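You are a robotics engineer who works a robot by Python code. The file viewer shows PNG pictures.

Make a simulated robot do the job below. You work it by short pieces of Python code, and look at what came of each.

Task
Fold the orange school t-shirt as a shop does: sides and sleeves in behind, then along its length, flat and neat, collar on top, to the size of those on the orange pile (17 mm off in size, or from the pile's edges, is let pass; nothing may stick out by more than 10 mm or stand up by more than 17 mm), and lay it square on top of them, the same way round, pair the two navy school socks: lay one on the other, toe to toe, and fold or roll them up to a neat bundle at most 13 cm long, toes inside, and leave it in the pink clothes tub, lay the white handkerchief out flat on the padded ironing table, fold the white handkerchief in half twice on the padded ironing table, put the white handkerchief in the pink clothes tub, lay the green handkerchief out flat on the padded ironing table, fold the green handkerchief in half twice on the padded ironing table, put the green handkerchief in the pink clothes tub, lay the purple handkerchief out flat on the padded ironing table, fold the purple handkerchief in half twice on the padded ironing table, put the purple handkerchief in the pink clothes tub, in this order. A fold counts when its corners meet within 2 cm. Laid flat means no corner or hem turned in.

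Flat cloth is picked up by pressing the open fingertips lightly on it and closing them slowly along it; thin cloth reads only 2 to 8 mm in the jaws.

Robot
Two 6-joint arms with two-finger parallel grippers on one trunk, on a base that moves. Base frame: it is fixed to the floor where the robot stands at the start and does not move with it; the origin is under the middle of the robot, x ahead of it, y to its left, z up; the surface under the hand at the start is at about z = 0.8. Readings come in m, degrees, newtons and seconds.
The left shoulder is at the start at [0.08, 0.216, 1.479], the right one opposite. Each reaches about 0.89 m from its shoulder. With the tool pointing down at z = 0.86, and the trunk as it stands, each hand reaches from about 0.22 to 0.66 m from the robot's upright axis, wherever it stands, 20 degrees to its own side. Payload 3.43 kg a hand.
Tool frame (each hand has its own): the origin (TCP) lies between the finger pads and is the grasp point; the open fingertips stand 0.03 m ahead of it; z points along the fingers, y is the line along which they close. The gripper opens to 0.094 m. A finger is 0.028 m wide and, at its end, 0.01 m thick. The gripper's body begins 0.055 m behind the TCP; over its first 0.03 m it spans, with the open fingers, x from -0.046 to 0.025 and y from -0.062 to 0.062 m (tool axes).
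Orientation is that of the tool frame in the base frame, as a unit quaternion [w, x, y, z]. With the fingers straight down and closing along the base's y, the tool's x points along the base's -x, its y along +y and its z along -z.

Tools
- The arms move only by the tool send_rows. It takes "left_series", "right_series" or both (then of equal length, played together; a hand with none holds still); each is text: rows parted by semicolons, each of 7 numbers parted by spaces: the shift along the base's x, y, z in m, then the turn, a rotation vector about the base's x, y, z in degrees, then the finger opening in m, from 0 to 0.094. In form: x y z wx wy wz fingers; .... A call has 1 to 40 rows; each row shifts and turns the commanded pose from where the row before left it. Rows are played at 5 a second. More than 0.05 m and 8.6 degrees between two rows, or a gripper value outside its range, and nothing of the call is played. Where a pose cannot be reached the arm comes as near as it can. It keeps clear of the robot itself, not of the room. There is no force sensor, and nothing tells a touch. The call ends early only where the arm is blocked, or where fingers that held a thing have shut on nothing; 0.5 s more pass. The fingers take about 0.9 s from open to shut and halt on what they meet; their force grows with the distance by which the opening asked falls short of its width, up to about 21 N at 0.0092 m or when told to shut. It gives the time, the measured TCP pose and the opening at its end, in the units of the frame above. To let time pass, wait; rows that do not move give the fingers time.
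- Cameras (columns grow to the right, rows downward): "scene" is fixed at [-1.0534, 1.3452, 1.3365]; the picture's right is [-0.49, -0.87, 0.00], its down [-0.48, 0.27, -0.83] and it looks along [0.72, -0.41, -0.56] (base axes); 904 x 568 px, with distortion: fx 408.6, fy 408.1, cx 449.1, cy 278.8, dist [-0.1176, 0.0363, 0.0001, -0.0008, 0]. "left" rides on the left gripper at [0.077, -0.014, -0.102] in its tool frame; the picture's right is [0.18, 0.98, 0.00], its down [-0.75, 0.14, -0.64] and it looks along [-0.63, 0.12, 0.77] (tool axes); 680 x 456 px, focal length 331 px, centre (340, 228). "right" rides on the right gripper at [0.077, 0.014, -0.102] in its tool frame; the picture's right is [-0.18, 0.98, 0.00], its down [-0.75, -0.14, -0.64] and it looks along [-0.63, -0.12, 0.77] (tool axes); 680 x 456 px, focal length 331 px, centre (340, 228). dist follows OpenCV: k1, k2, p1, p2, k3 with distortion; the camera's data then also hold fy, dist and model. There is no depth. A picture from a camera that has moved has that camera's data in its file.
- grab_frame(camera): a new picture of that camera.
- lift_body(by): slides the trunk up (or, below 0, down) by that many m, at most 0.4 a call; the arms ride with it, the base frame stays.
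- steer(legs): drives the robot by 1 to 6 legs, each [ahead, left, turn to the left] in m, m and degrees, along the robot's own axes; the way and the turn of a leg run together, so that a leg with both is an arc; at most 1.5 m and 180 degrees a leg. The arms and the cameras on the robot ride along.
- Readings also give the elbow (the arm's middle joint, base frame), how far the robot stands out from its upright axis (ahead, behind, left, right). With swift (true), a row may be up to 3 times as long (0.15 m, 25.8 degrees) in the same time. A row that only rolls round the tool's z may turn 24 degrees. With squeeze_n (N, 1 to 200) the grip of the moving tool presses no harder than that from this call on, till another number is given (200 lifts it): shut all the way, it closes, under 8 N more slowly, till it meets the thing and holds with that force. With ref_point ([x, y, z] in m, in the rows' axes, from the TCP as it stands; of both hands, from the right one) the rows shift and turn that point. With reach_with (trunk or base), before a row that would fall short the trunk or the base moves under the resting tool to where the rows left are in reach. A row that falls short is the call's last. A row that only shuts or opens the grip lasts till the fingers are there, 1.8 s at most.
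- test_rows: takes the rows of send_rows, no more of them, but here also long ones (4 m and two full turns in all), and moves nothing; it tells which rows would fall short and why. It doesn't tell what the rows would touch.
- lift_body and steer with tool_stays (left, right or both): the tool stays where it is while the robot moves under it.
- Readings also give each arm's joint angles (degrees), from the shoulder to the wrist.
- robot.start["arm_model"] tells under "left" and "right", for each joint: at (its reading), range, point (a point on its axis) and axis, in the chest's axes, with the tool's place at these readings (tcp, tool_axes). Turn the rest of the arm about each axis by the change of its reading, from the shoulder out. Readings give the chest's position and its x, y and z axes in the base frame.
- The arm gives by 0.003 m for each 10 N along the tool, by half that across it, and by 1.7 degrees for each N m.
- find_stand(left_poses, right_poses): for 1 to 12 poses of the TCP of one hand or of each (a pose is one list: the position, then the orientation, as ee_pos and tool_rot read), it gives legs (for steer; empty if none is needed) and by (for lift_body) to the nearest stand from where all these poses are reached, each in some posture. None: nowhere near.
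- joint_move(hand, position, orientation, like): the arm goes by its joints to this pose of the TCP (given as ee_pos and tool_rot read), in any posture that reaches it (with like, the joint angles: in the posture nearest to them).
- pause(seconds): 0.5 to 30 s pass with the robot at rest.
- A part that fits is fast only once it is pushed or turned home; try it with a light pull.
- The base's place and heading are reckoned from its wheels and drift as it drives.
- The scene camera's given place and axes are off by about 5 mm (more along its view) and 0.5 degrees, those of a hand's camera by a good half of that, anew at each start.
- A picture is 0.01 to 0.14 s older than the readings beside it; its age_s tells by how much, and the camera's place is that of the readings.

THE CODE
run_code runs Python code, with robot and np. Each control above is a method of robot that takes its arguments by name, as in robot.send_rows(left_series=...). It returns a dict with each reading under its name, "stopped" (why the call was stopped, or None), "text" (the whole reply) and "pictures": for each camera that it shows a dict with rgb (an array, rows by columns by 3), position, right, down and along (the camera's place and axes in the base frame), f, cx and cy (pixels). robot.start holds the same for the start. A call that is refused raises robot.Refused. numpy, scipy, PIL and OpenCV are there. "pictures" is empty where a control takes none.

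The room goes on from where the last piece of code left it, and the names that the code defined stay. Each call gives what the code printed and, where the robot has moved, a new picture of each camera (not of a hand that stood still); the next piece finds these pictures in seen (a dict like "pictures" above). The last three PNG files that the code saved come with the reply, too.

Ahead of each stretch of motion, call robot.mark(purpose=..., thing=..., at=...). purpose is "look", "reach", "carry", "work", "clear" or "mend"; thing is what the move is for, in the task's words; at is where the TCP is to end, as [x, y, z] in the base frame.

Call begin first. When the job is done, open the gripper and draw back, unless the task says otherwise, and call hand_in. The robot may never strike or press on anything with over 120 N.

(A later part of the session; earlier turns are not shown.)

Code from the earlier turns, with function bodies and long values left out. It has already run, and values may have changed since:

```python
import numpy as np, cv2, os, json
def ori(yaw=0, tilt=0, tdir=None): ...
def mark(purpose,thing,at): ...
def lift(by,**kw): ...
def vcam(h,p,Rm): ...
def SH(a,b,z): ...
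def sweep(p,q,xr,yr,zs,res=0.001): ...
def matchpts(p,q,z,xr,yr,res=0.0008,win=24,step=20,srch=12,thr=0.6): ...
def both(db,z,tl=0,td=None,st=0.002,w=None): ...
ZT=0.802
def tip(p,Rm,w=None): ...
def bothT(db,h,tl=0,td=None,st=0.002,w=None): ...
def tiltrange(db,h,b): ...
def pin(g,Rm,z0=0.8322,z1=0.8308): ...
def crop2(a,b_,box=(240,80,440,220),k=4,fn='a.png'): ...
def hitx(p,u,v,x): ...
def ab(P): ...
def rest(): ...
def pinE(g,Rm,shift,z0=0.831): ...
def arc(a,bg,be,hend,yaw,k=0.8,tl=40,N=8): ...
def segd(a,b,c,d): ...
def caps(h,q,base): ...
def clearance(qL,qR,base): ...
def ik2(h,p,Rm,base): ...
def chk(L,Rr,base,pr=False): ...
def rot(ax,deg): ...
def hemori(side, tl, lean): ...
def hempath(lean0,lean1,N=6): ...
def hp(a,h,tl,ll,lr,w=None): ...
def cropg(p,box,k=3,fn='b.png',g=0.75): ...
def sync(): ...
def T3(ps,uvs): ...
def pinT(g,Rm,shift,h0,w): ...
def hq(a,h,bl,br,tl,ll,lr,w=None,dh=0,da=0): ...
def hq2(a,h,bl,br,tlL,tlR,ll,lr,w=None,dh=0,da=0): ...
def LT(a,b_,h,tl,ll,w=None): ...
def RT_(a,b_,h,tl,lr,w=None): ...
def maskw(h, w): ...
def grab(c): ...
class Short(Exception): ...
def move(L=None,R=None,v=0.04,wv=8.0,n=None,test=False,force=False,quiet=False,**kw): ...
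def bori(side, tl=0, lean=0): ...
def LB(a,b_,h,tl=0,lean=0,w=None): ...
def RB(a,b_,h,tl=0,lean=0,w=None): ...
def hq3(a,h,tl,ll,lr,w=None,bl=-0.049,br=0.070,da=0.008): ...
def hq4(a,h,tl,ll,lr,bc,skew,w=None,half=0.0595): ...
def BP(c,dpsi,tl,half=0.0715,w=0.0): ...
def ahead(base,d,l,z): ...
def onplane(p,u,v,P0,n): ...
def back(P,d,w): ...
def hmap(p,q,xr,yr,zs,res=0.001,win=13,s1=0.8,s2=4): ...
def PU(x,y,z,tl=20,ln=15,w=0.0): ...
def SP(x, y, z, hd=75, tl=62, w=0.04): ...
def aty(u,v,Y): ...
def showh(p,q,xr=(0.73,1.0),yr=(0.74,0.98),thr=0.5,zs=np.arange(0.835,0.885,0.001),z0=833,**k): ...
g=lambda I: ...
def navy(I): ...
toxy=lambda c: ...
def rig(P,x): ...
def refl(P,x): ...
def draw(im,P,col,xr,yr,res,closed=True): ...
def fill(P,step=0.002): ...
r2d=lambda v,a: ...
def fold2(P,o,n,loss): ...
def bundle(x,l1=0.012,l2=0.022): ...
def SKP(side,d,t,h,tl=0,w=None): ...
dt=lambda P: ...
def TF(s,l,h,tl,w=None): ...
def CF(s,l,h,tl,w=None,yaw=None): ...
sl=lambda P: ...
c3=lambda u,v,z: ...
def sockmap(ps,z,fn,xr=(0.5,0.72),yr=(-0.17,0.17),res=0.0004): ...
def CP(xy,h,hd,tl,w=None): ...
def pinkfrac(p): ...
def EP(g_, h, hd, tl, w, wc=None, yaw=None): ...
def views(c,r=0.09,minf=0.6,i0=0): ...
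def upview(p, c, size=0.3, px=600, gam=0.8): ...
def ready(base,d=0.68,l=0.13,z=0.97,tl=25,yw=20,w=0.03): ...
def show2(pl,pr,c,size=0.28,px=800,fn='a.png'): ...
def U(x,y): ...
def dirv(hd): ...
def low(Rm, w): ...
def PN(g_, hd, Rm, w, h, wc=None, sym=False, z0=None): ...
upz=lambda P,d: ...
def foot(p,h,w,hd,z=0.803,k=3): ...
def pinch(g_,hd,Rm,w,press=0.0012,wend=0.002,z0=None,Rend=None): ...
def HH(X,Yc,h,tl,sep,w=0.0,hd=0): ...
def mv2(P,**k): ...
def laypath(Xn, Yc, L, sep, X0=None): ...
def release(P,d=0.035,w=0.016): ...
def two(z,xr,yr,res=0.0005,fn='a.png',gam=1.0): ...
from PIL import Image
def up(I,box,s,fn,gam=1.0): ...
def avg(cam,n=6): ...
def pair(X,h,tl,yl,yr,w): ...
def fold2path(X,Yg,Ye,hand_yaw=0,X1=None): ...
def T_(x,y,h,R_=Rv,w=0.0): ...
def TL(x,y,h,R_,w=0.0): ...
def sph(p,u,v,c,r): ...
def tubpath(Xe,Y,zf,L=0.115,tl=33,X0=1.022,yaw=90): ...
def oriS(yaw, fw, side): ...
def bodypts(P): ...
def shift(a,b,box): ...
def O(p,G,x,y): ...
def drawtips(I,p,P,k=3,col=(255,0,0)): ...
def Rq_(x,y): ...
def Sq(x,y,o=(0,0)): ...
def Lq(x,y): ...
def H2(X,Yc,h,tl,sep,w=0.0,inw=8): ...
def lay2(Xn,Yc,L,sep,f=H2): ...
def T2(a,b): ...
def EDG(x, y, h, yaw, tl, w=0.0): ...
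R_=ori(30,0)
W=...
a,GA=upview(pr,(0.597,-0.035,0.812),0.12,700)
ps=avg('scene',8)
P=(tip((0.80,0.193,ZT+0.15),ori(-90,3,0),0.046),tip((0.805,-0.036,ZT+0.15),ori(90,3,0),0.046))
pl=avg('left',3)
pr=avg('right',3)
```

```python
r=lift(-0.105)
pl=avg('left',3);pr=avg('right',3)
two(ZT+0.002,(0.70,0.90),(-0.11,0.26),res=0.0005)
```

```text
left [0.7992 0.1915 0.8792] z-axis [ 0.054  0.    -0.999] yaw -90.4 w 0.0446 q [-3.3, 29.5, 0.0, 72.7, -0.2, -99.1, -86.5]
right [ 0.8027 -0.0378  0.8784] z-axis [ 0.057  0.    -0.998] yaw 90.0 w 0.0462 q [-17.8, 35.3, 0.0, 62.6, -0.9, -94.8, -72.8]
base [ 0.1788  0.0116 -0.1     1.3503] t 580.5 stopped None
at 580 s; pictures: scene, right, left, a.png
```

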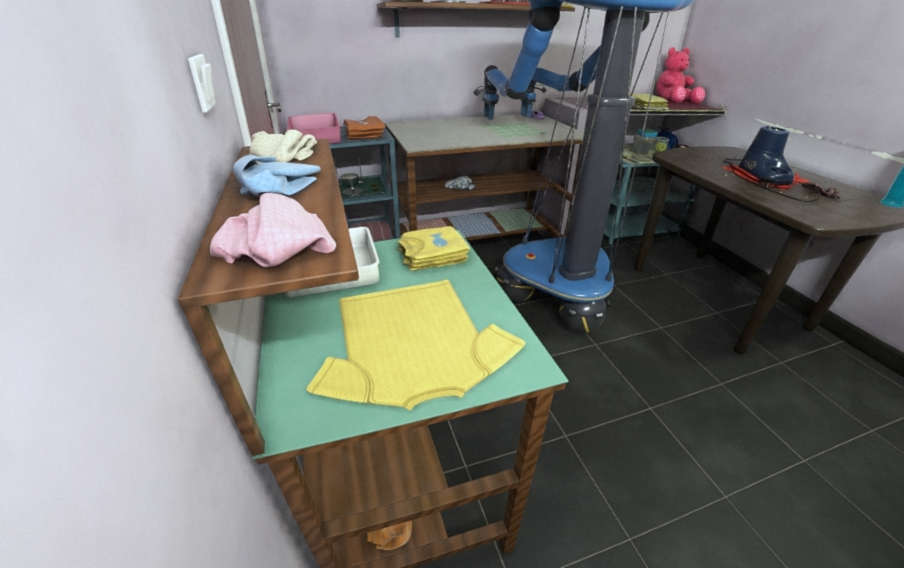

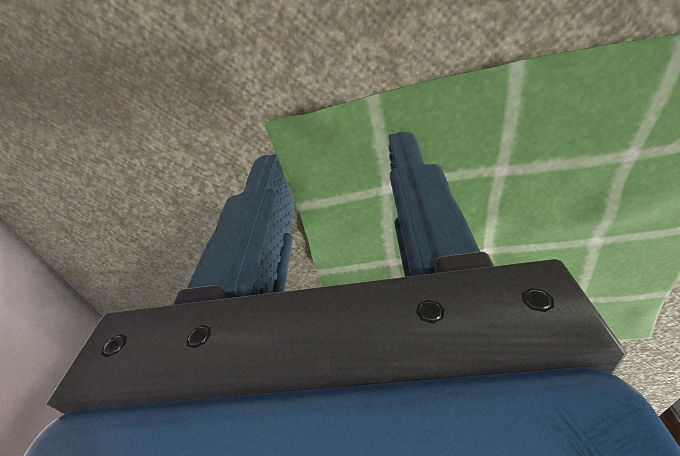

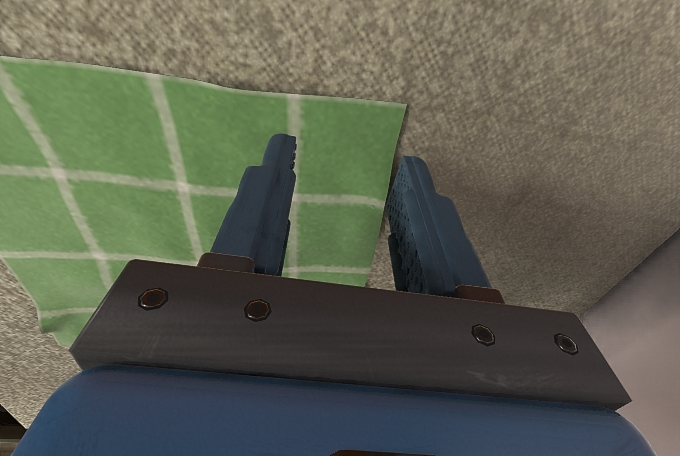

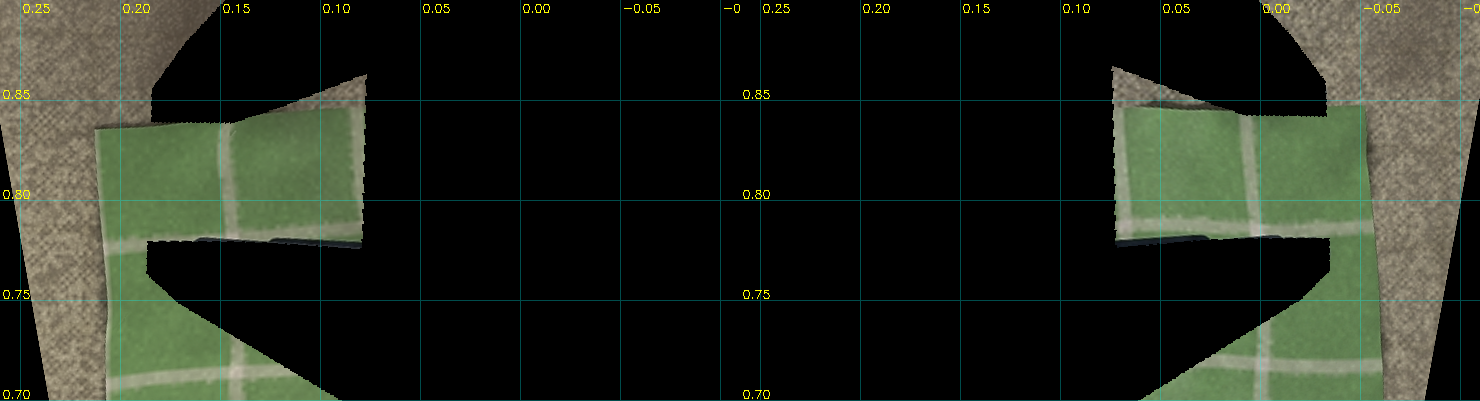

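```python
gL=np.array([0.806,0.198]); gR=np.array([0.817,-0.035])
WL=pinch(gL,180,ori(-90,0),0.040,press=0.002); WR=pinch(gR,180,ori(90,0),0.040,press=0.002)
r=move(L=WL,R=WR,n=[2,2,9,1])
pl=grab('left');pr=grab('right')
cropg(pl,(240,70,440,220),4,'a.png'); cropg(pr,(240,70,440,220),4,'b.png')
```

```text
left tip [0.8076 0.1979 0.8017] err mm [0.5 0.  1.7] deg 0.3 w 0.0021 t 583.5
right tip [ 0.8185 -0.0347  0.8014] err mm [0.5 0.2 1.4] deg 0.2 w 0.0019 t 583.5
at 584 s; pictures: scene, right, left, a.png, b.png
```

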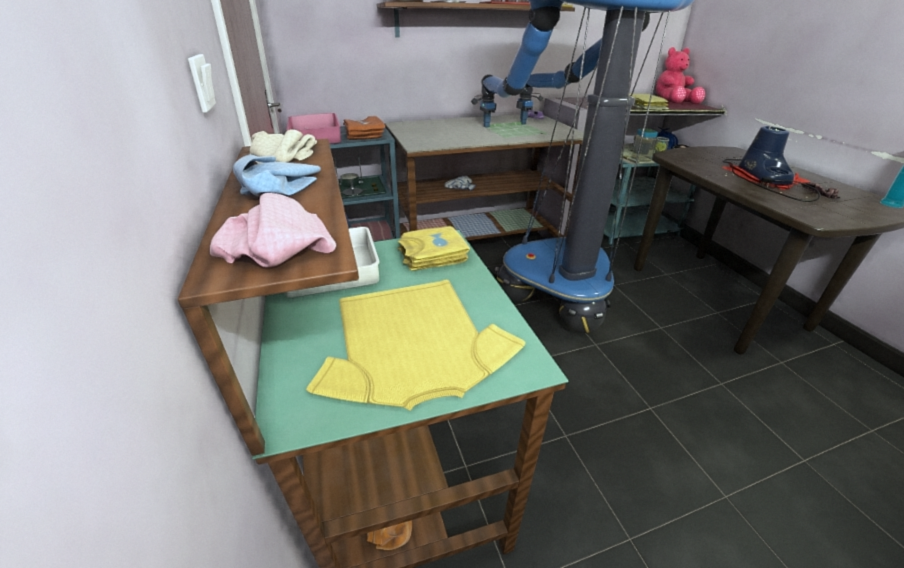

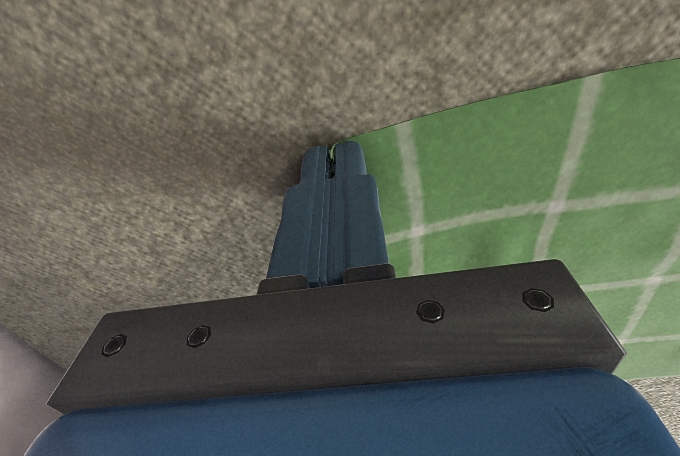

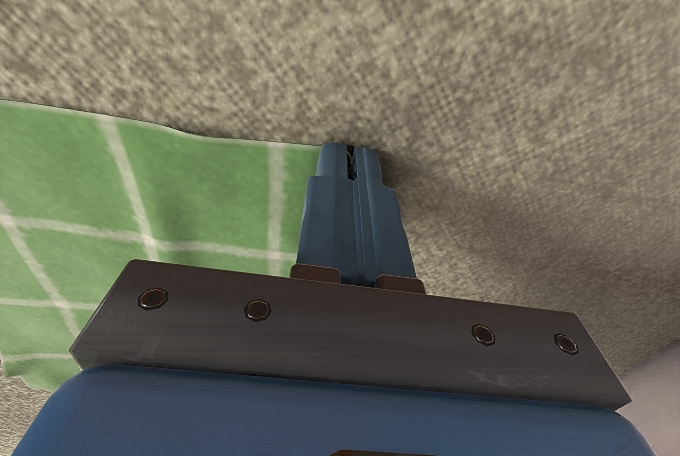

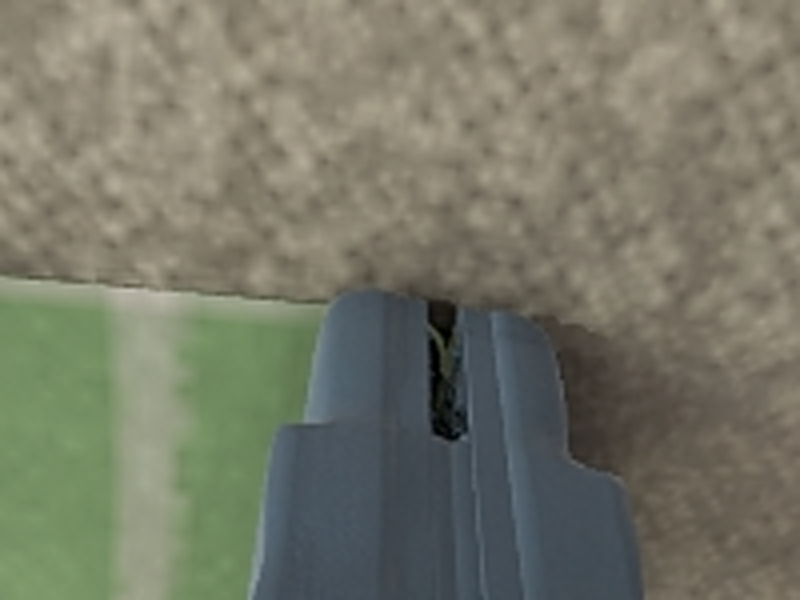

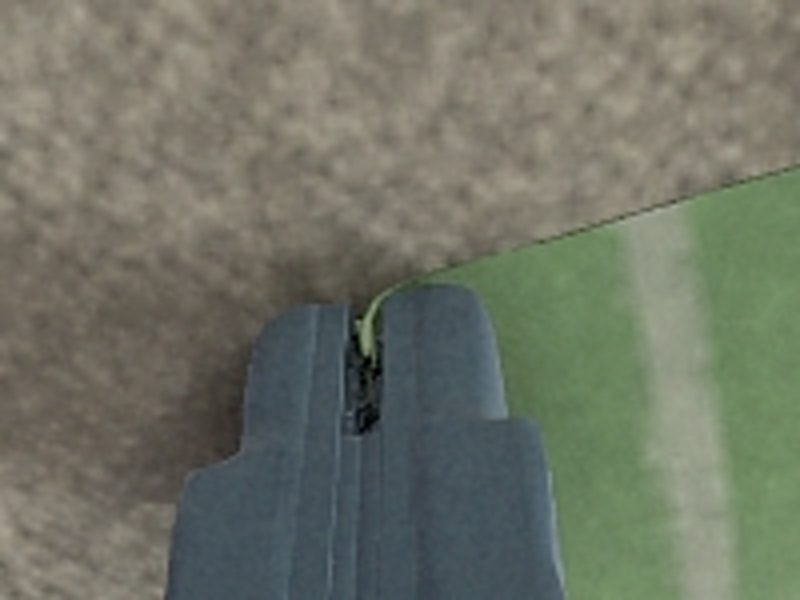

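```python
def fold1path(gL,gR,eL,eR):
    fs=[(0.02,0.03,4),(0.16,0.07,12),(0.41,0.09,22),(0.68,0.08,33),(0.875,0.052,41),(0.96,0.032,45),(1.0,0.016,46)]
    return [(tip((*(gL+(eL-gL)*f),ZT+h),ori(-90,tl,0),0.0),tip((*(gR+(eR-gR)*f),ZT+h),ori(90,tl,0),0.0)) for f,h,tl in fs]
eL=np.array([0.599,0.189]); eR=np.array([0.610,-0.042])
FP=fold1path(gL,gR,eL,eR)
print(chk([a[0] for a in FP],[a[1] for a in FP],(0.179,0.012,0,1.3503)))
mark('work','green handkerchief',(0.58,0.075,0.84))
r=mv2(FP,v=0.03,n=[2,2,2,2,2,2,2])
pl=avg('left',2);pr=avg('right',2)
two(ZT+0.002,(0.53,0.80),(-0.11,0.26),res=0.0005)
```

```text
[(0, 0, 139), (0, 0, 139), (0, 0, 138), (0, 0, 138), (0, 0, 137), (0, 0, 137), (0, 0, 137)]
left tip [0.5976 0.1888 0.8174] err mm [-1.2  0.1 -0.4] deg 0.7 w 0.0021 t 586.9
right tip [ 0.6089 -0.0414  0.8168] err mm [-1.1  0.6 -1.2] deg 0.1 w 0.0021 t 586.9
at 587 s; pictures: scene, right, left, a.png
```

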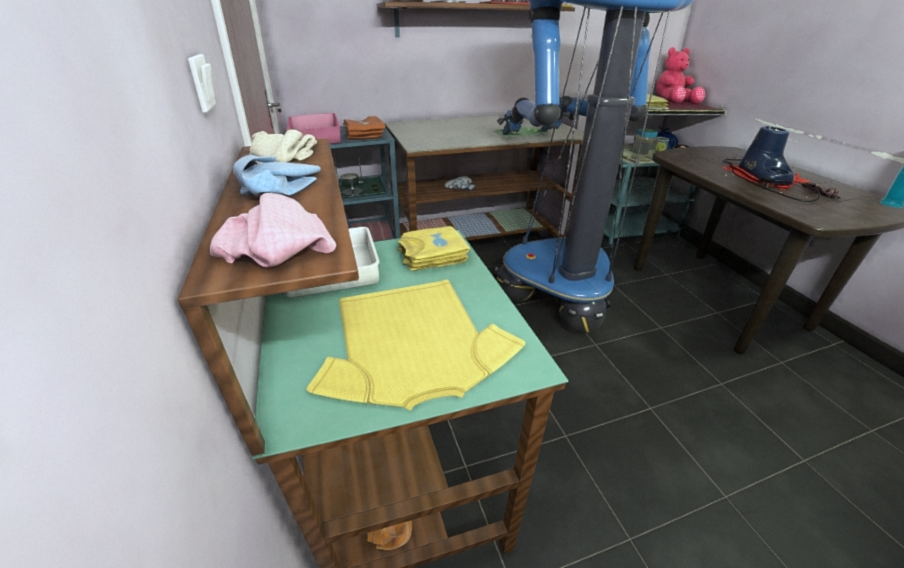

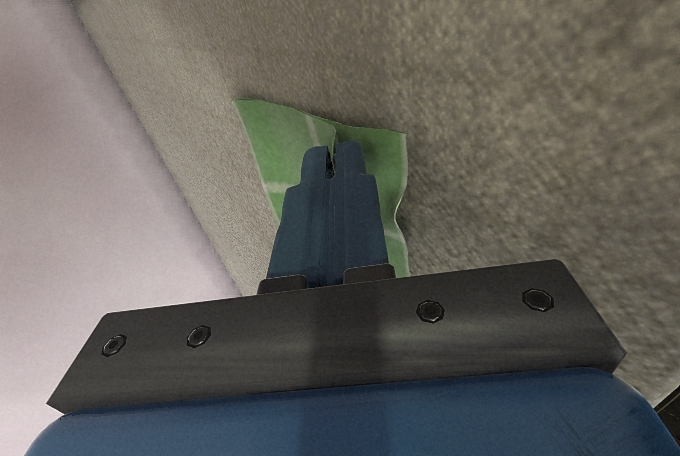

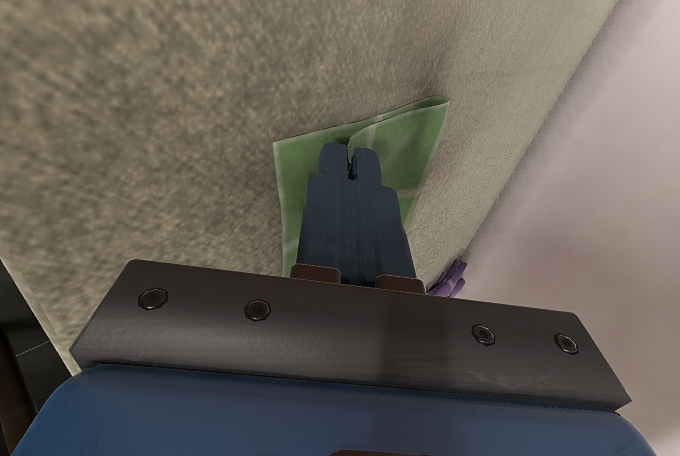

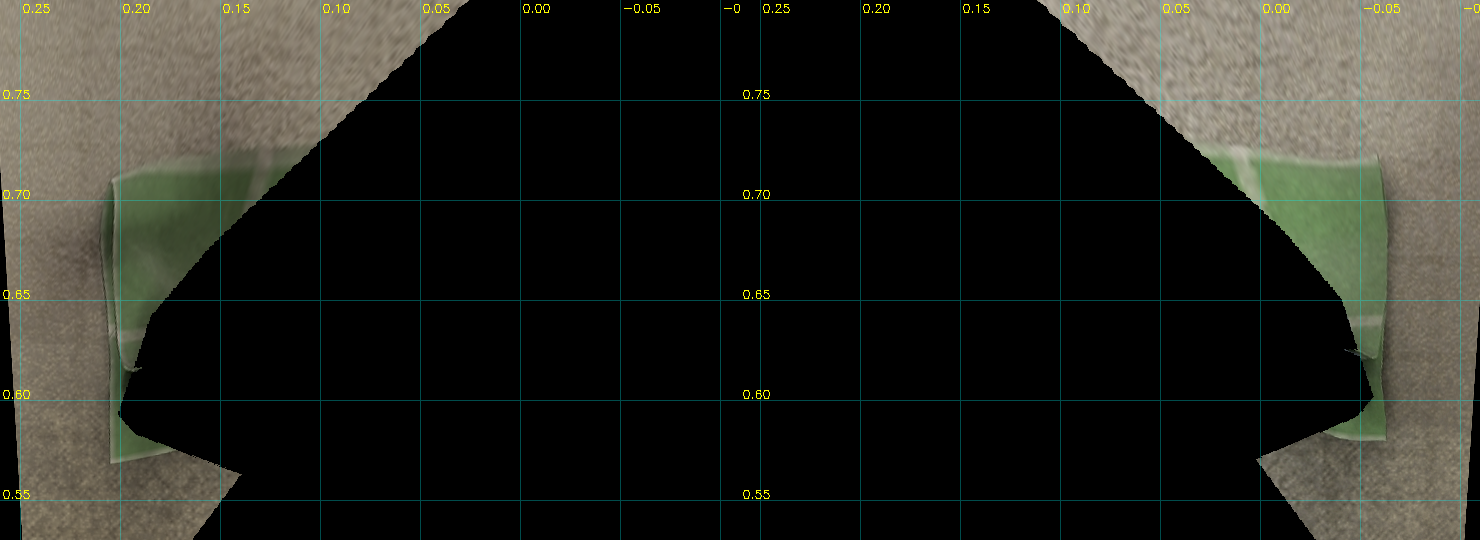

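```python
Pf=tuple((p[0]+[0.003,0,0],p[1],p[2]) for p in FP[-1])
RL=release(Pf)
A1=(tip((0.59,0.189,ZT+0.065),ori(-90,30,0),0.012),tip((0.60,-0.042,ZT+0.065),ori(90,30,0),0.012))
A2=(tip((0.615,0.185,ZT+0.075),ori(-90,18,0),0.0),tip((0.625,-0.040,ZT+0.075),ori(90,18,0),0.0))
print(chk([A2[0]],[A2[1]],(0.179,0.012,0,1.3503),True))
mark('clear','green handkerchief',(0.61,0.075,0.9))
r=mv2(RL+[A1,A2],n=[2,3,2,2])
pl=avg('left',3);pr=avg('right',3)
two(ZT+0.004,(0.53,0.76),(-0.11,0.26),res=0.0005)
a,GA=upview(pl,(0.59,0.19,0.81),0.10,600); b,GB=upview(pr,(0.60,-0.045,0.81),0.10,600); Image.fromarray(np.hstack([a,b])).save('b.png')
```

```text
[  -9.   -8.    0.  125.   -3. -100.  -82.] [ -29.   -0.    0.  117.   -9. -101.  -64.] (0, 0, 131)
[(0, 0, 131)]
left tip [0.6133 0.1854 0.8761] err mm [-1.5  0.6 -0.8] deg 0.5 w 0.0000 t 589.3
right tip [ 0.6238 -0.0398  0.8766] err mm [-1.2  0.1 -0.4] deg 0.1 w 0.0000 t 589.3
at 589 s; pictures: scene, right, left, a.png, b.png
```

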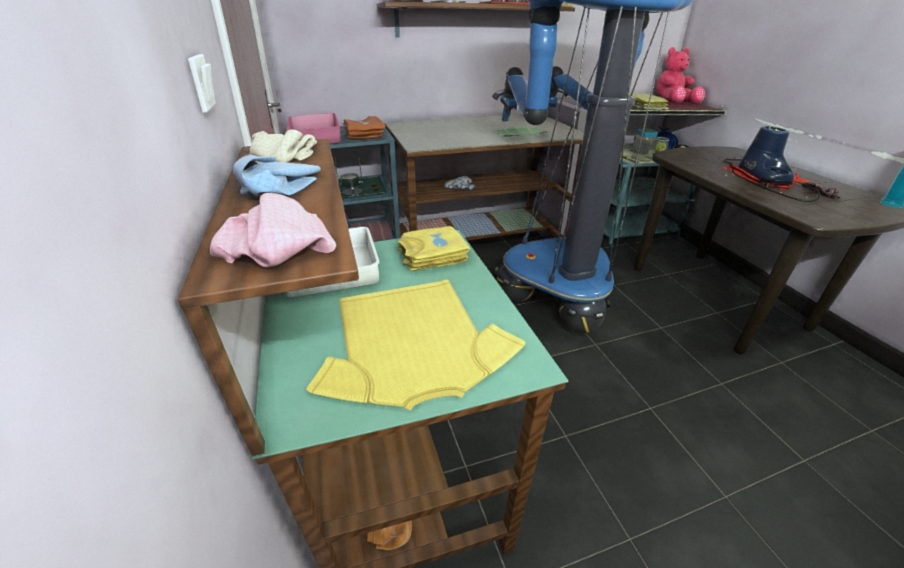

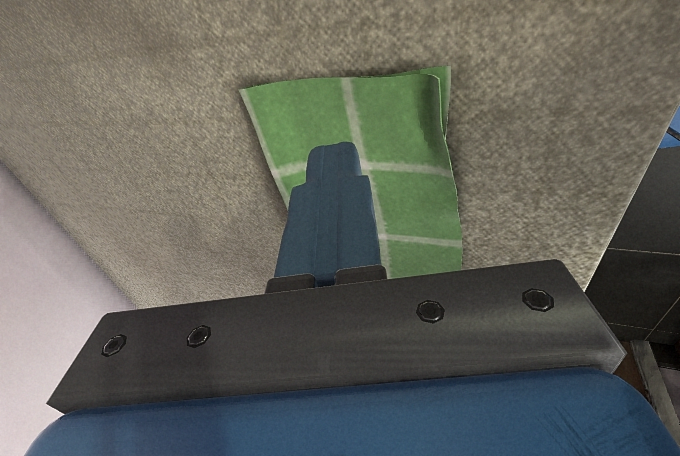

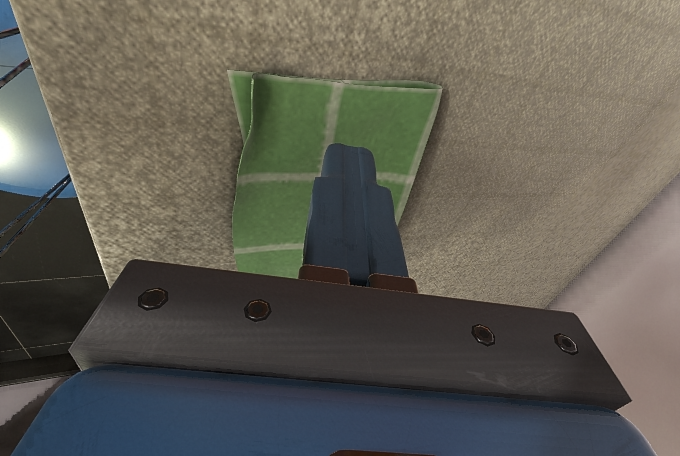

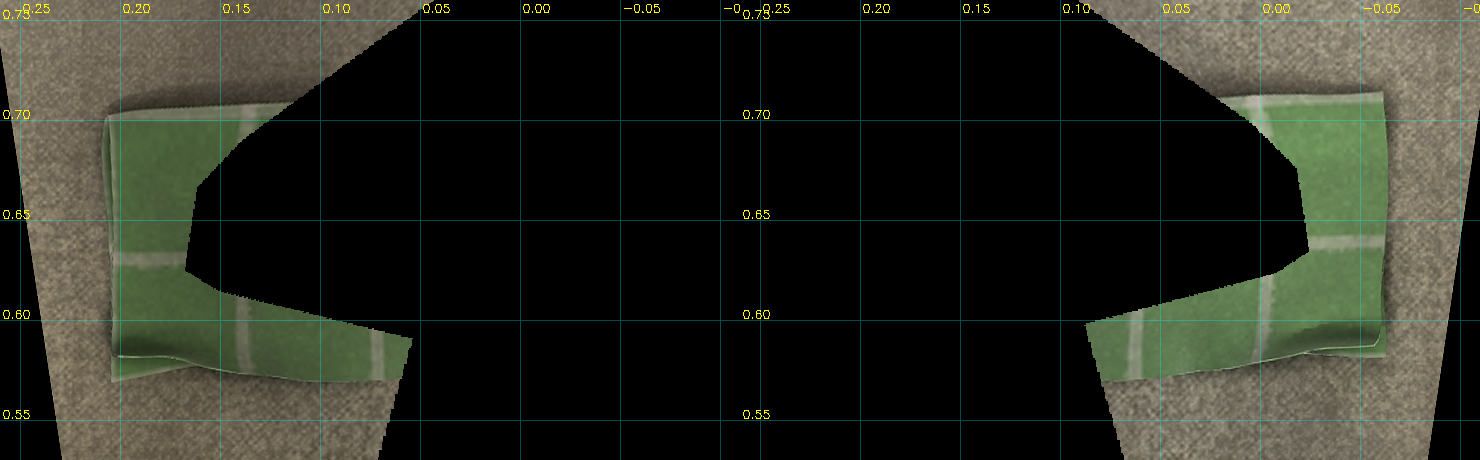

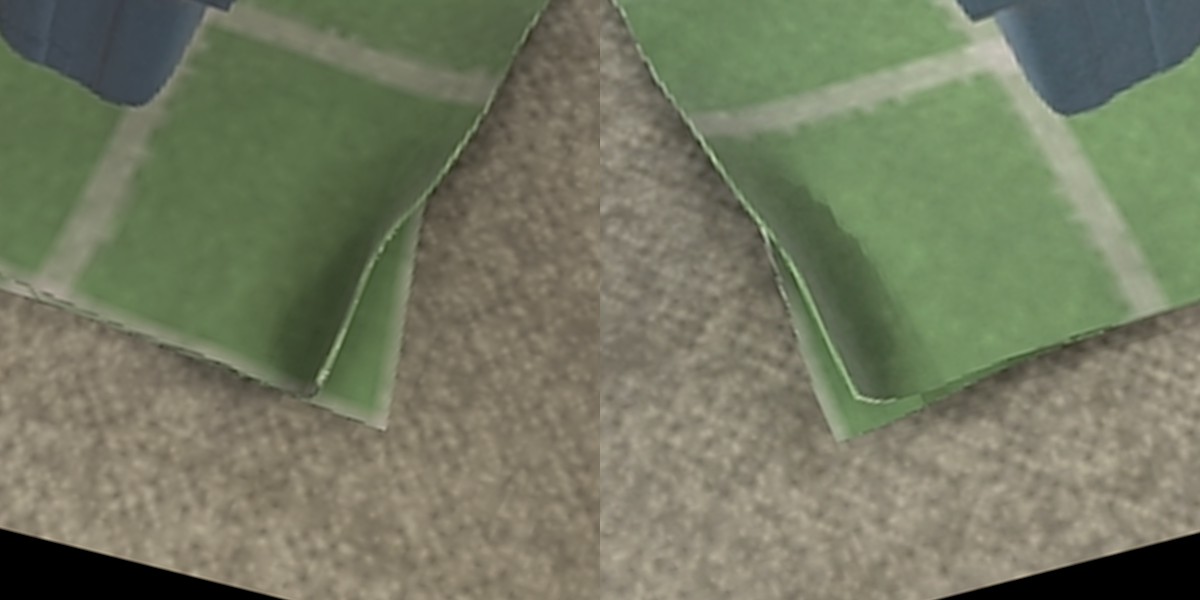

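```python
def PP(xl,xr,h,tl=6,yl=0.188,yr=-0.043,w=0.0): return (TL(xl,yl,h,ori(-90,tl,0),w),TL(xr,yr,h,ori(90,tl,0),w))
W=[PP(0.607,0.615,0.012,9),PP(0.603,0.611,0.007,7),PP(0.584,0.592,0.003,5),PP(0.581,0.589,0.001,5),PP(0.586,0.594,0.02,8)]
print(chk([a[0] for a in W],[a[1] for a in W],(0.179,0.012,0,1.3503),True))
mv2(W,test=True)
```

```text
[ -7.  -6.   0. 113.  -1. -99. -83.] [-27.   1.   0. 106.  -4. -99. -64.] (0, 0, 137)
[  -7.   -5.    0.  112.   -1. -100.  -83.] [ -26.    1.    0.  105.   -3. -100.  -64.] (0, 0, 137)
[  -7.   -7.    0.  113.   -1. -101.  -83.] [ -27.   -0.    0.  106.   -2. -101.  -63.] (0, 0, 137)
[  -7.   -8.    0.  113.   -1. -101.  -83.] [ -27.   -1.    0.  106.   -2. -101.  -63.] (0, 0, 137)
[  -8.   -8.    0.  117.   -1. -101.  -83.] [ -28.   -1.    0.  110.   -4. -102.  -63.] (0, 0, 137)
[(0, 0, 137), (0, 0, 137), (0, 0, 137), (0, 0, 137), (0, 0, 137)]
6 rows [2, 1, 1, 1, 1] every row is in reach
at 589 s; pictures: scene
```

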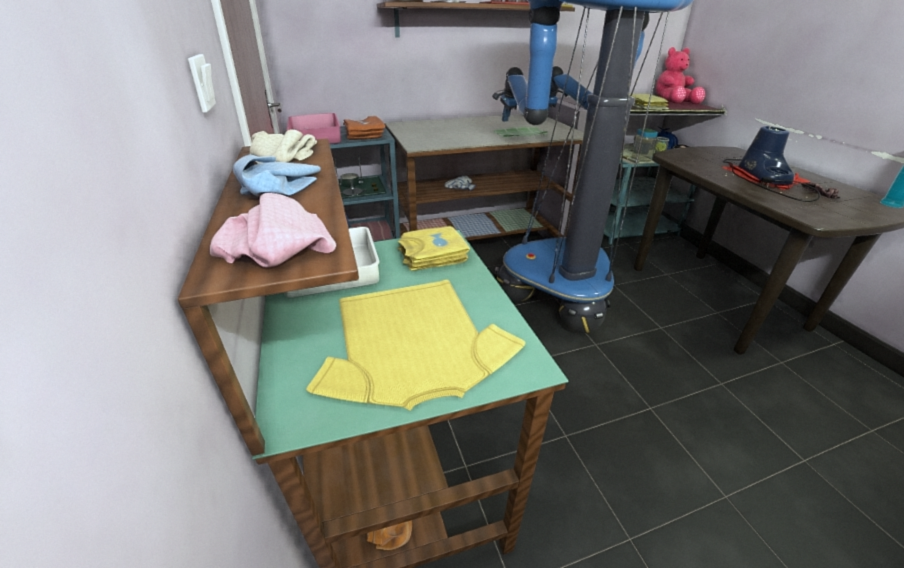

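```python
mark('work','green handkerchief',(0.585,0.075,0.83))
A2=(tip((0.625,0.195,ZT+0.085),ori(-80,15,0),0.0),tip((0.625,-0.025,ZT+0.075),ori(70,15,0),0.0))
r=mv2(W+[A2],n=[2,1,3,2,1,3])
pl=avg('left',3);pr=avg('right',3)
two(ZT+0.004,(0.53,0.76),(-0.11,0.26),res=0.0005)
a,GA=upview(pl,(0.59,0.19,0.81),0.10,600); b,GB=upview(pr,(0.60,-0.045,0.81),0.10,600); Image.fromarray(np.hstack([a,b])).save('b.png')
```

```text
left tip [0.6239 0.1957 0.8867] err mm [-0.9  0.9 -0.3] deg 0.4 w 0.0000 t 592.2
right tip [ 0.6241 -0.0242  0.8763] err mm [-0.8  0.8 -0.7] deg 0.2 w 0.0000 t 592.2
at 592 s; pictures: scene, right, left, a.png, b.png
```

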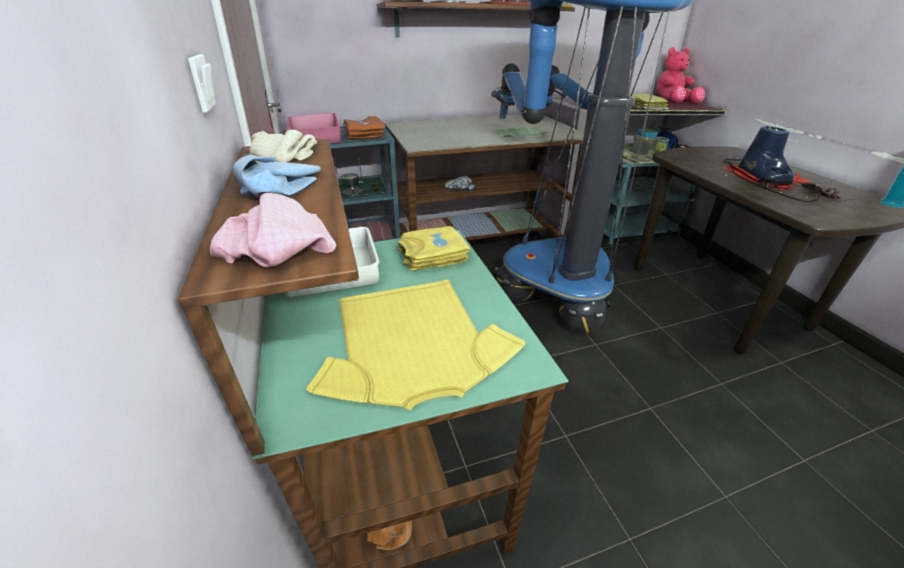

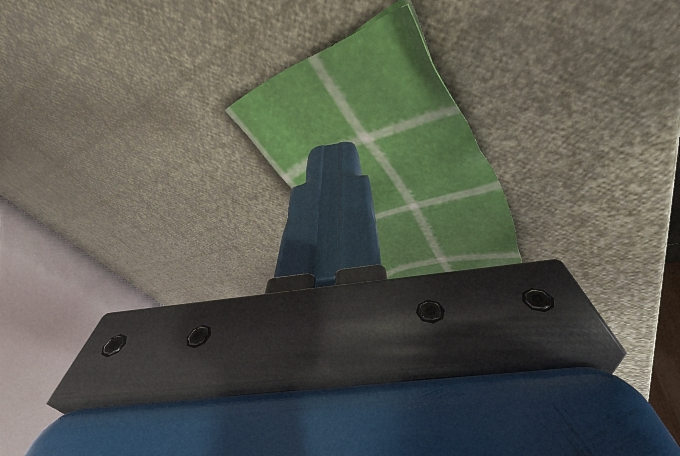

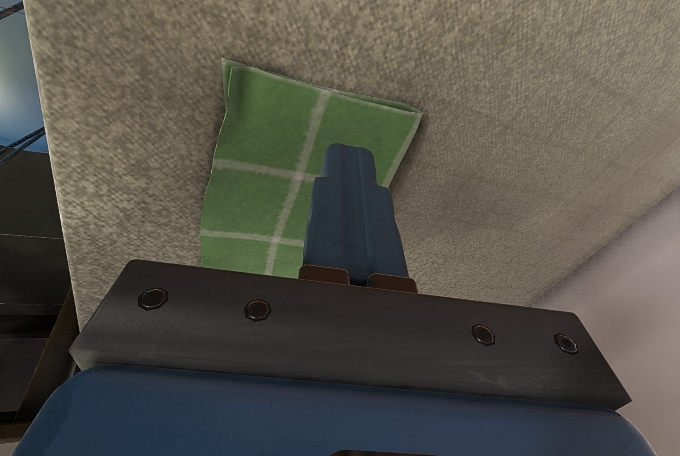

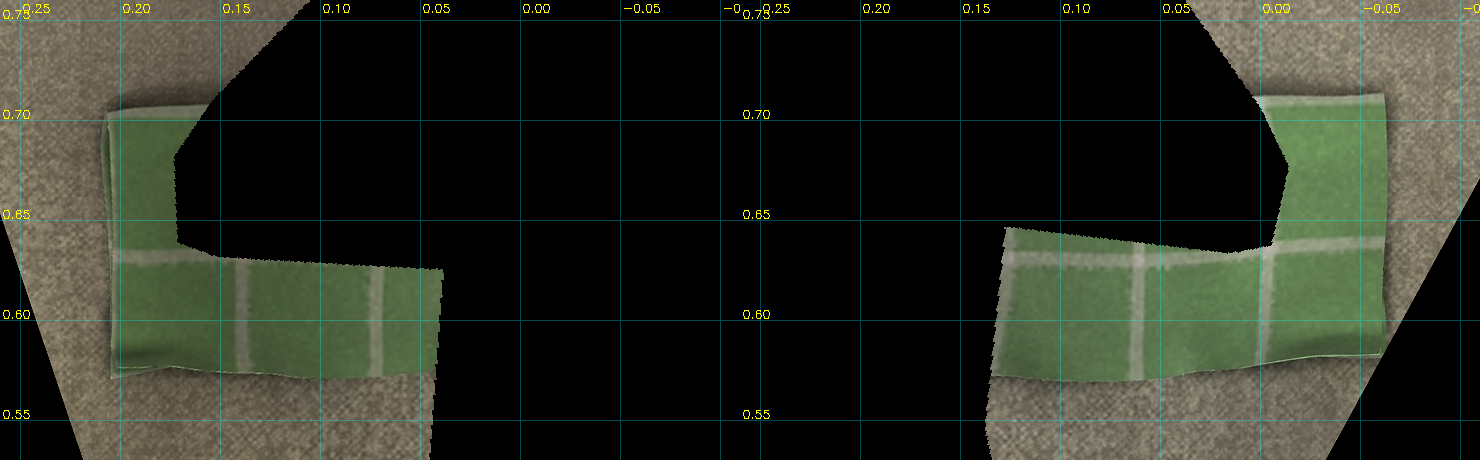

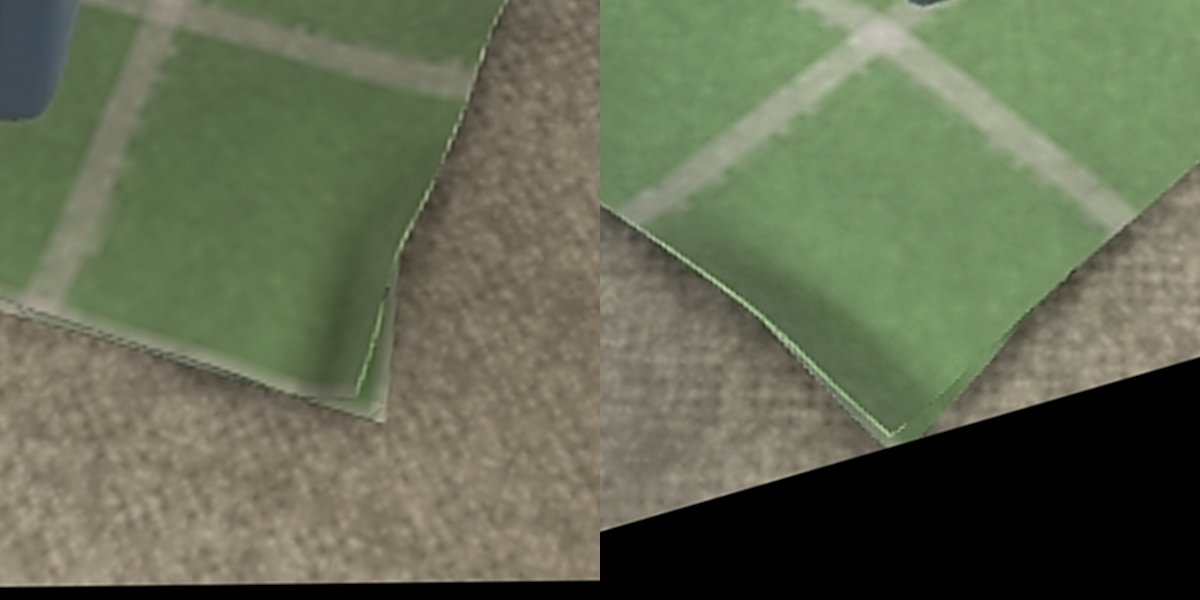

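```python
PLv=tip((0.62,0.36,0.92),ori(-50,22,-30),0.05)
PRa=tip((0.630,0.176,ZT+0.04),ori(0,6,0),0.052)
gR=np.array([0.627,0.153])
WR=pinch(gR,-90,ori(0,0.9,-90),0.052,press=0.0018)
F2=fold2path(0.627,0.153,-0.016,0,0.6365)
for cz in (1.35,1.39):
    print(cz,chk([upz(PLv,cz-1.35)]*9,[upz(PRa,cz-1.35)]+WR[:2]+F2,(0.179,0.012,0,cz),True))
```

```text
[  32.    2.    0.  122.   21. -112.  -72.] [-48.  27.   0.  76.  -4. -98.  47.] (0, 0, 88)
[  32.    2.    0.  122.   21. -112.  -72.] [-46.  30.   0.  65.  -1. -96.  46.] (0, 0, 88)
[  32.    2.    0.  122.   21. -112.  -72.] [-46.  30.   0.  63.  -1. -94.  46.] (0, 0, 90)
[  32.    2.    0.  122.   21. -112.  -72.] [-42.  24.   0.  78.   3. -99.  43.] (0, 0, 127)
[  32.    2.    0.  122.   21. -112.  -72.] [ -37.   18.    0.   90.   10. -101.   39.] (0, 0, 152)
[  32.    2.    0.  122.   21. -112.  -72.] [ -28.   12.    0.  100.   20. -101.   34.] (0, 0, 206)
[  32.    2.    0.  122.   21. -112.  -72.] [-17.   7.   0. 102.  32. -97.  24.] (0, 0, 272)
[  32.    2.    0.  122.   21. -112.  -72.] [ -8.   4.   0.  98.  42. -94.  14.] (0, 0, 323)
[  32.    2.    0.  122.   21. -112.  -72.] [ -4.   3.   0.  94.  46. -92.   8.] (0, 0, 327)
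1.35 [(0, 0, 88), (0, 0, 88), (0, 0, 90), (0, 0, 127), (0, 0, 152), (0, 0, 206), (0, 0, 272), (0, 0, 323), (0, 0, 327)]
[  32.    2.    0.  122.   21. -112.  -72.] [-48.  27.   0.  76.  -4. -98.  47.] (0, 0, 88)
[  32.    2.    0.  122.   21. -112.  -72.] [-46.  31.   0.  57.  -1. -89.  46.] (0, 0, 94)
[  32.    2.    0.  122.   21. -112.  -72.] [-46.  31.   0.  53.  -1. -86.  46.] (0, 0, 95)
[  32.    2.    0.  122.   21. -112.  -72.] [-42.  23.   0.  71.   3. -92.  42.] (0, 0, 132)
[  32.    2.    0.  122.   21. -112.  -72.] [-37.  17.   0.  84.  10. -94.  38.] (0, 0, 164)
[  32.    2.    0.  122.   21. -112.  -72.] [-28.  11.   0.  94.  19. -94.  31.] (0, 0, 213)
[  32.    2.    0.  122.   21. -112.  -72.] [-17.   6.   0.  96.  31. -91.  20.] (0, 0, 278)
[  32.    2.    0.  122.   21. -112.  -72.] [ -8.   4.   0.  91.  42. -89.   9.] (0, 0, 327)
[  32.    2.    0.  122.   21. -112.  -72.] [ -4.   4.   0.  86.  46. -87.   3.] (0, 0, 327)
1.39 [(0, 0, 88), (0, 0, 94), (0, 0, 95), (0, 0, 132), (0, 0, 164), (0, 0, 213), (0, 0, 278), (0, 0, 327), (0, 0, 327)]
at 592 s; pictures: none, as the robot has not moved
```

```python
PLv=tip((0.64,0.345,0.92),ori(-50,28,-30),0.05)
mark('reach','green handkerchief',(0.627,0.179,0.83))
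r=move(L=[tip((0.63,0.30,0.915),ori(-65,22,-15),0.03),PLv],R=[tip((0.628,0.06,ZT+0.07),ori(35,10,0),0.03),PRa])
pl=avg('left',3);pr=avg('right',3)
two(ZT+0.004,(0.53,0.76),(-0.11,0.26),res=0.0005)
```

```text
left tip [0.6387 0.3453 0.919 ] err mm [-1.2  0.4 -1. ] deg 0.3 w 0.0502 t 594.7
right tip [0.6282 0.1764 0.8416] err mm [-1.8  0.4 -0.4] deg 0.4 w 0.0522 t 594.7
at 595 s; pictures: scene, right, left, a.png
```

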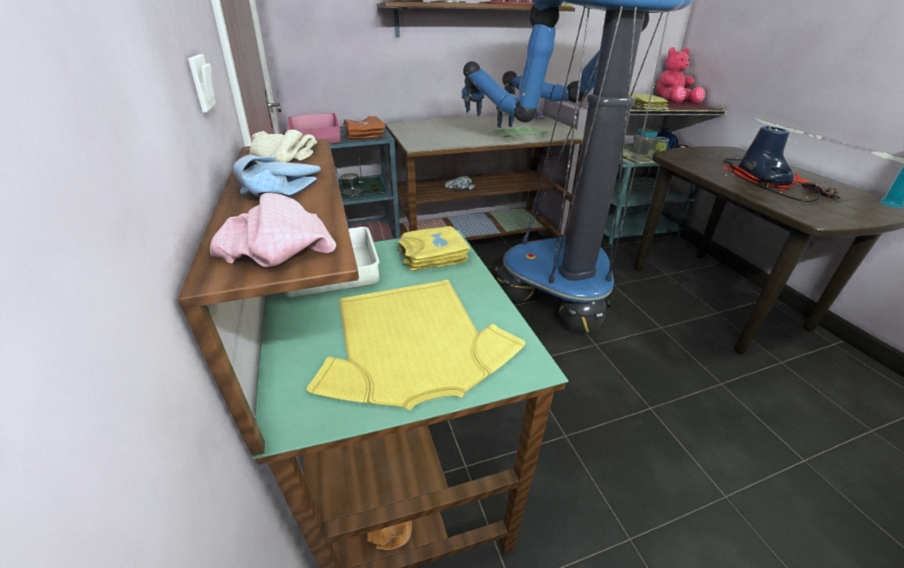

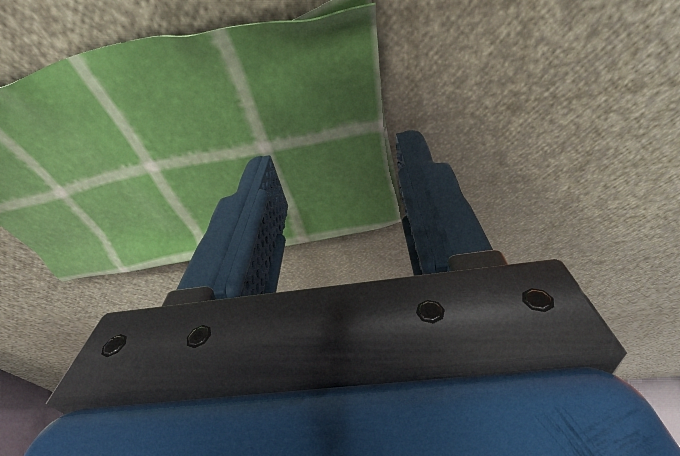

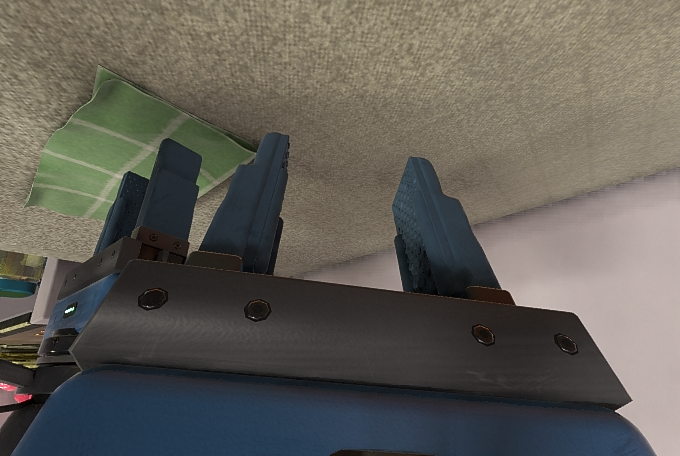

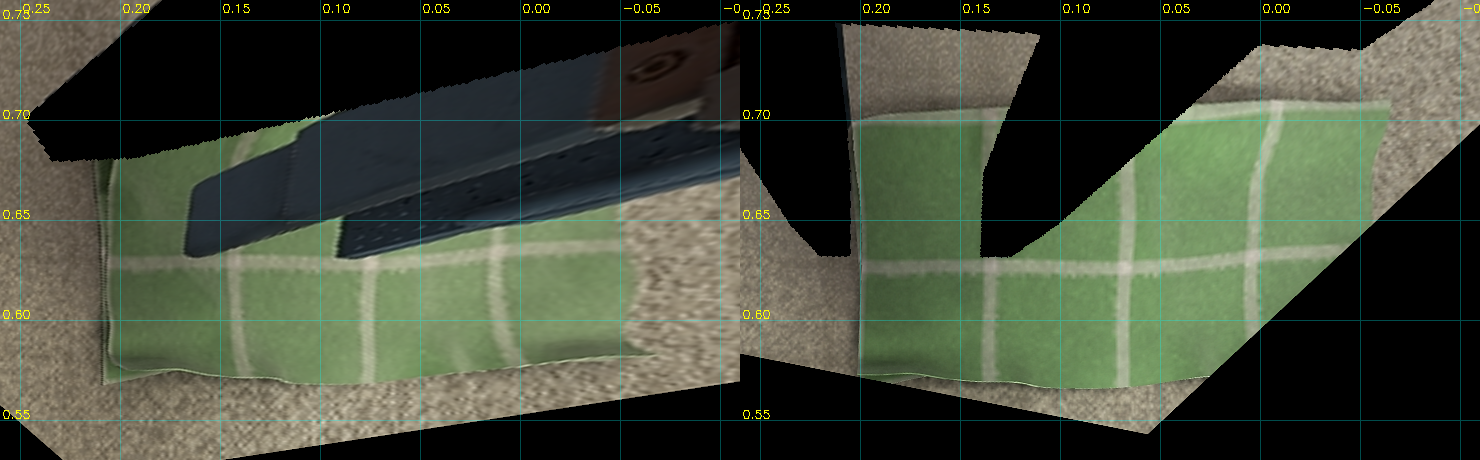

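```python
gR=np.array([0.625,0.156])
WR=pinch(gR,-90,ori(0,0.7,-90),0.052,press=0.0018)
r=move(R=WR,n=[2,2,10,1])
pl=avg('left',2);pr=avg('right',2)
cropg(pl,(60,40,300,220),4,'a.png'); cropg(pr,(220,20,460,220),4,'b.png')
```

```text
right tip [0.6248 0.1601 0.8016] err mm [-0.4  2.8  1.3] deg 0.6 w 0.0104 t 597.7
at 598 s; pictures: scene, right, a.png, b.png
```

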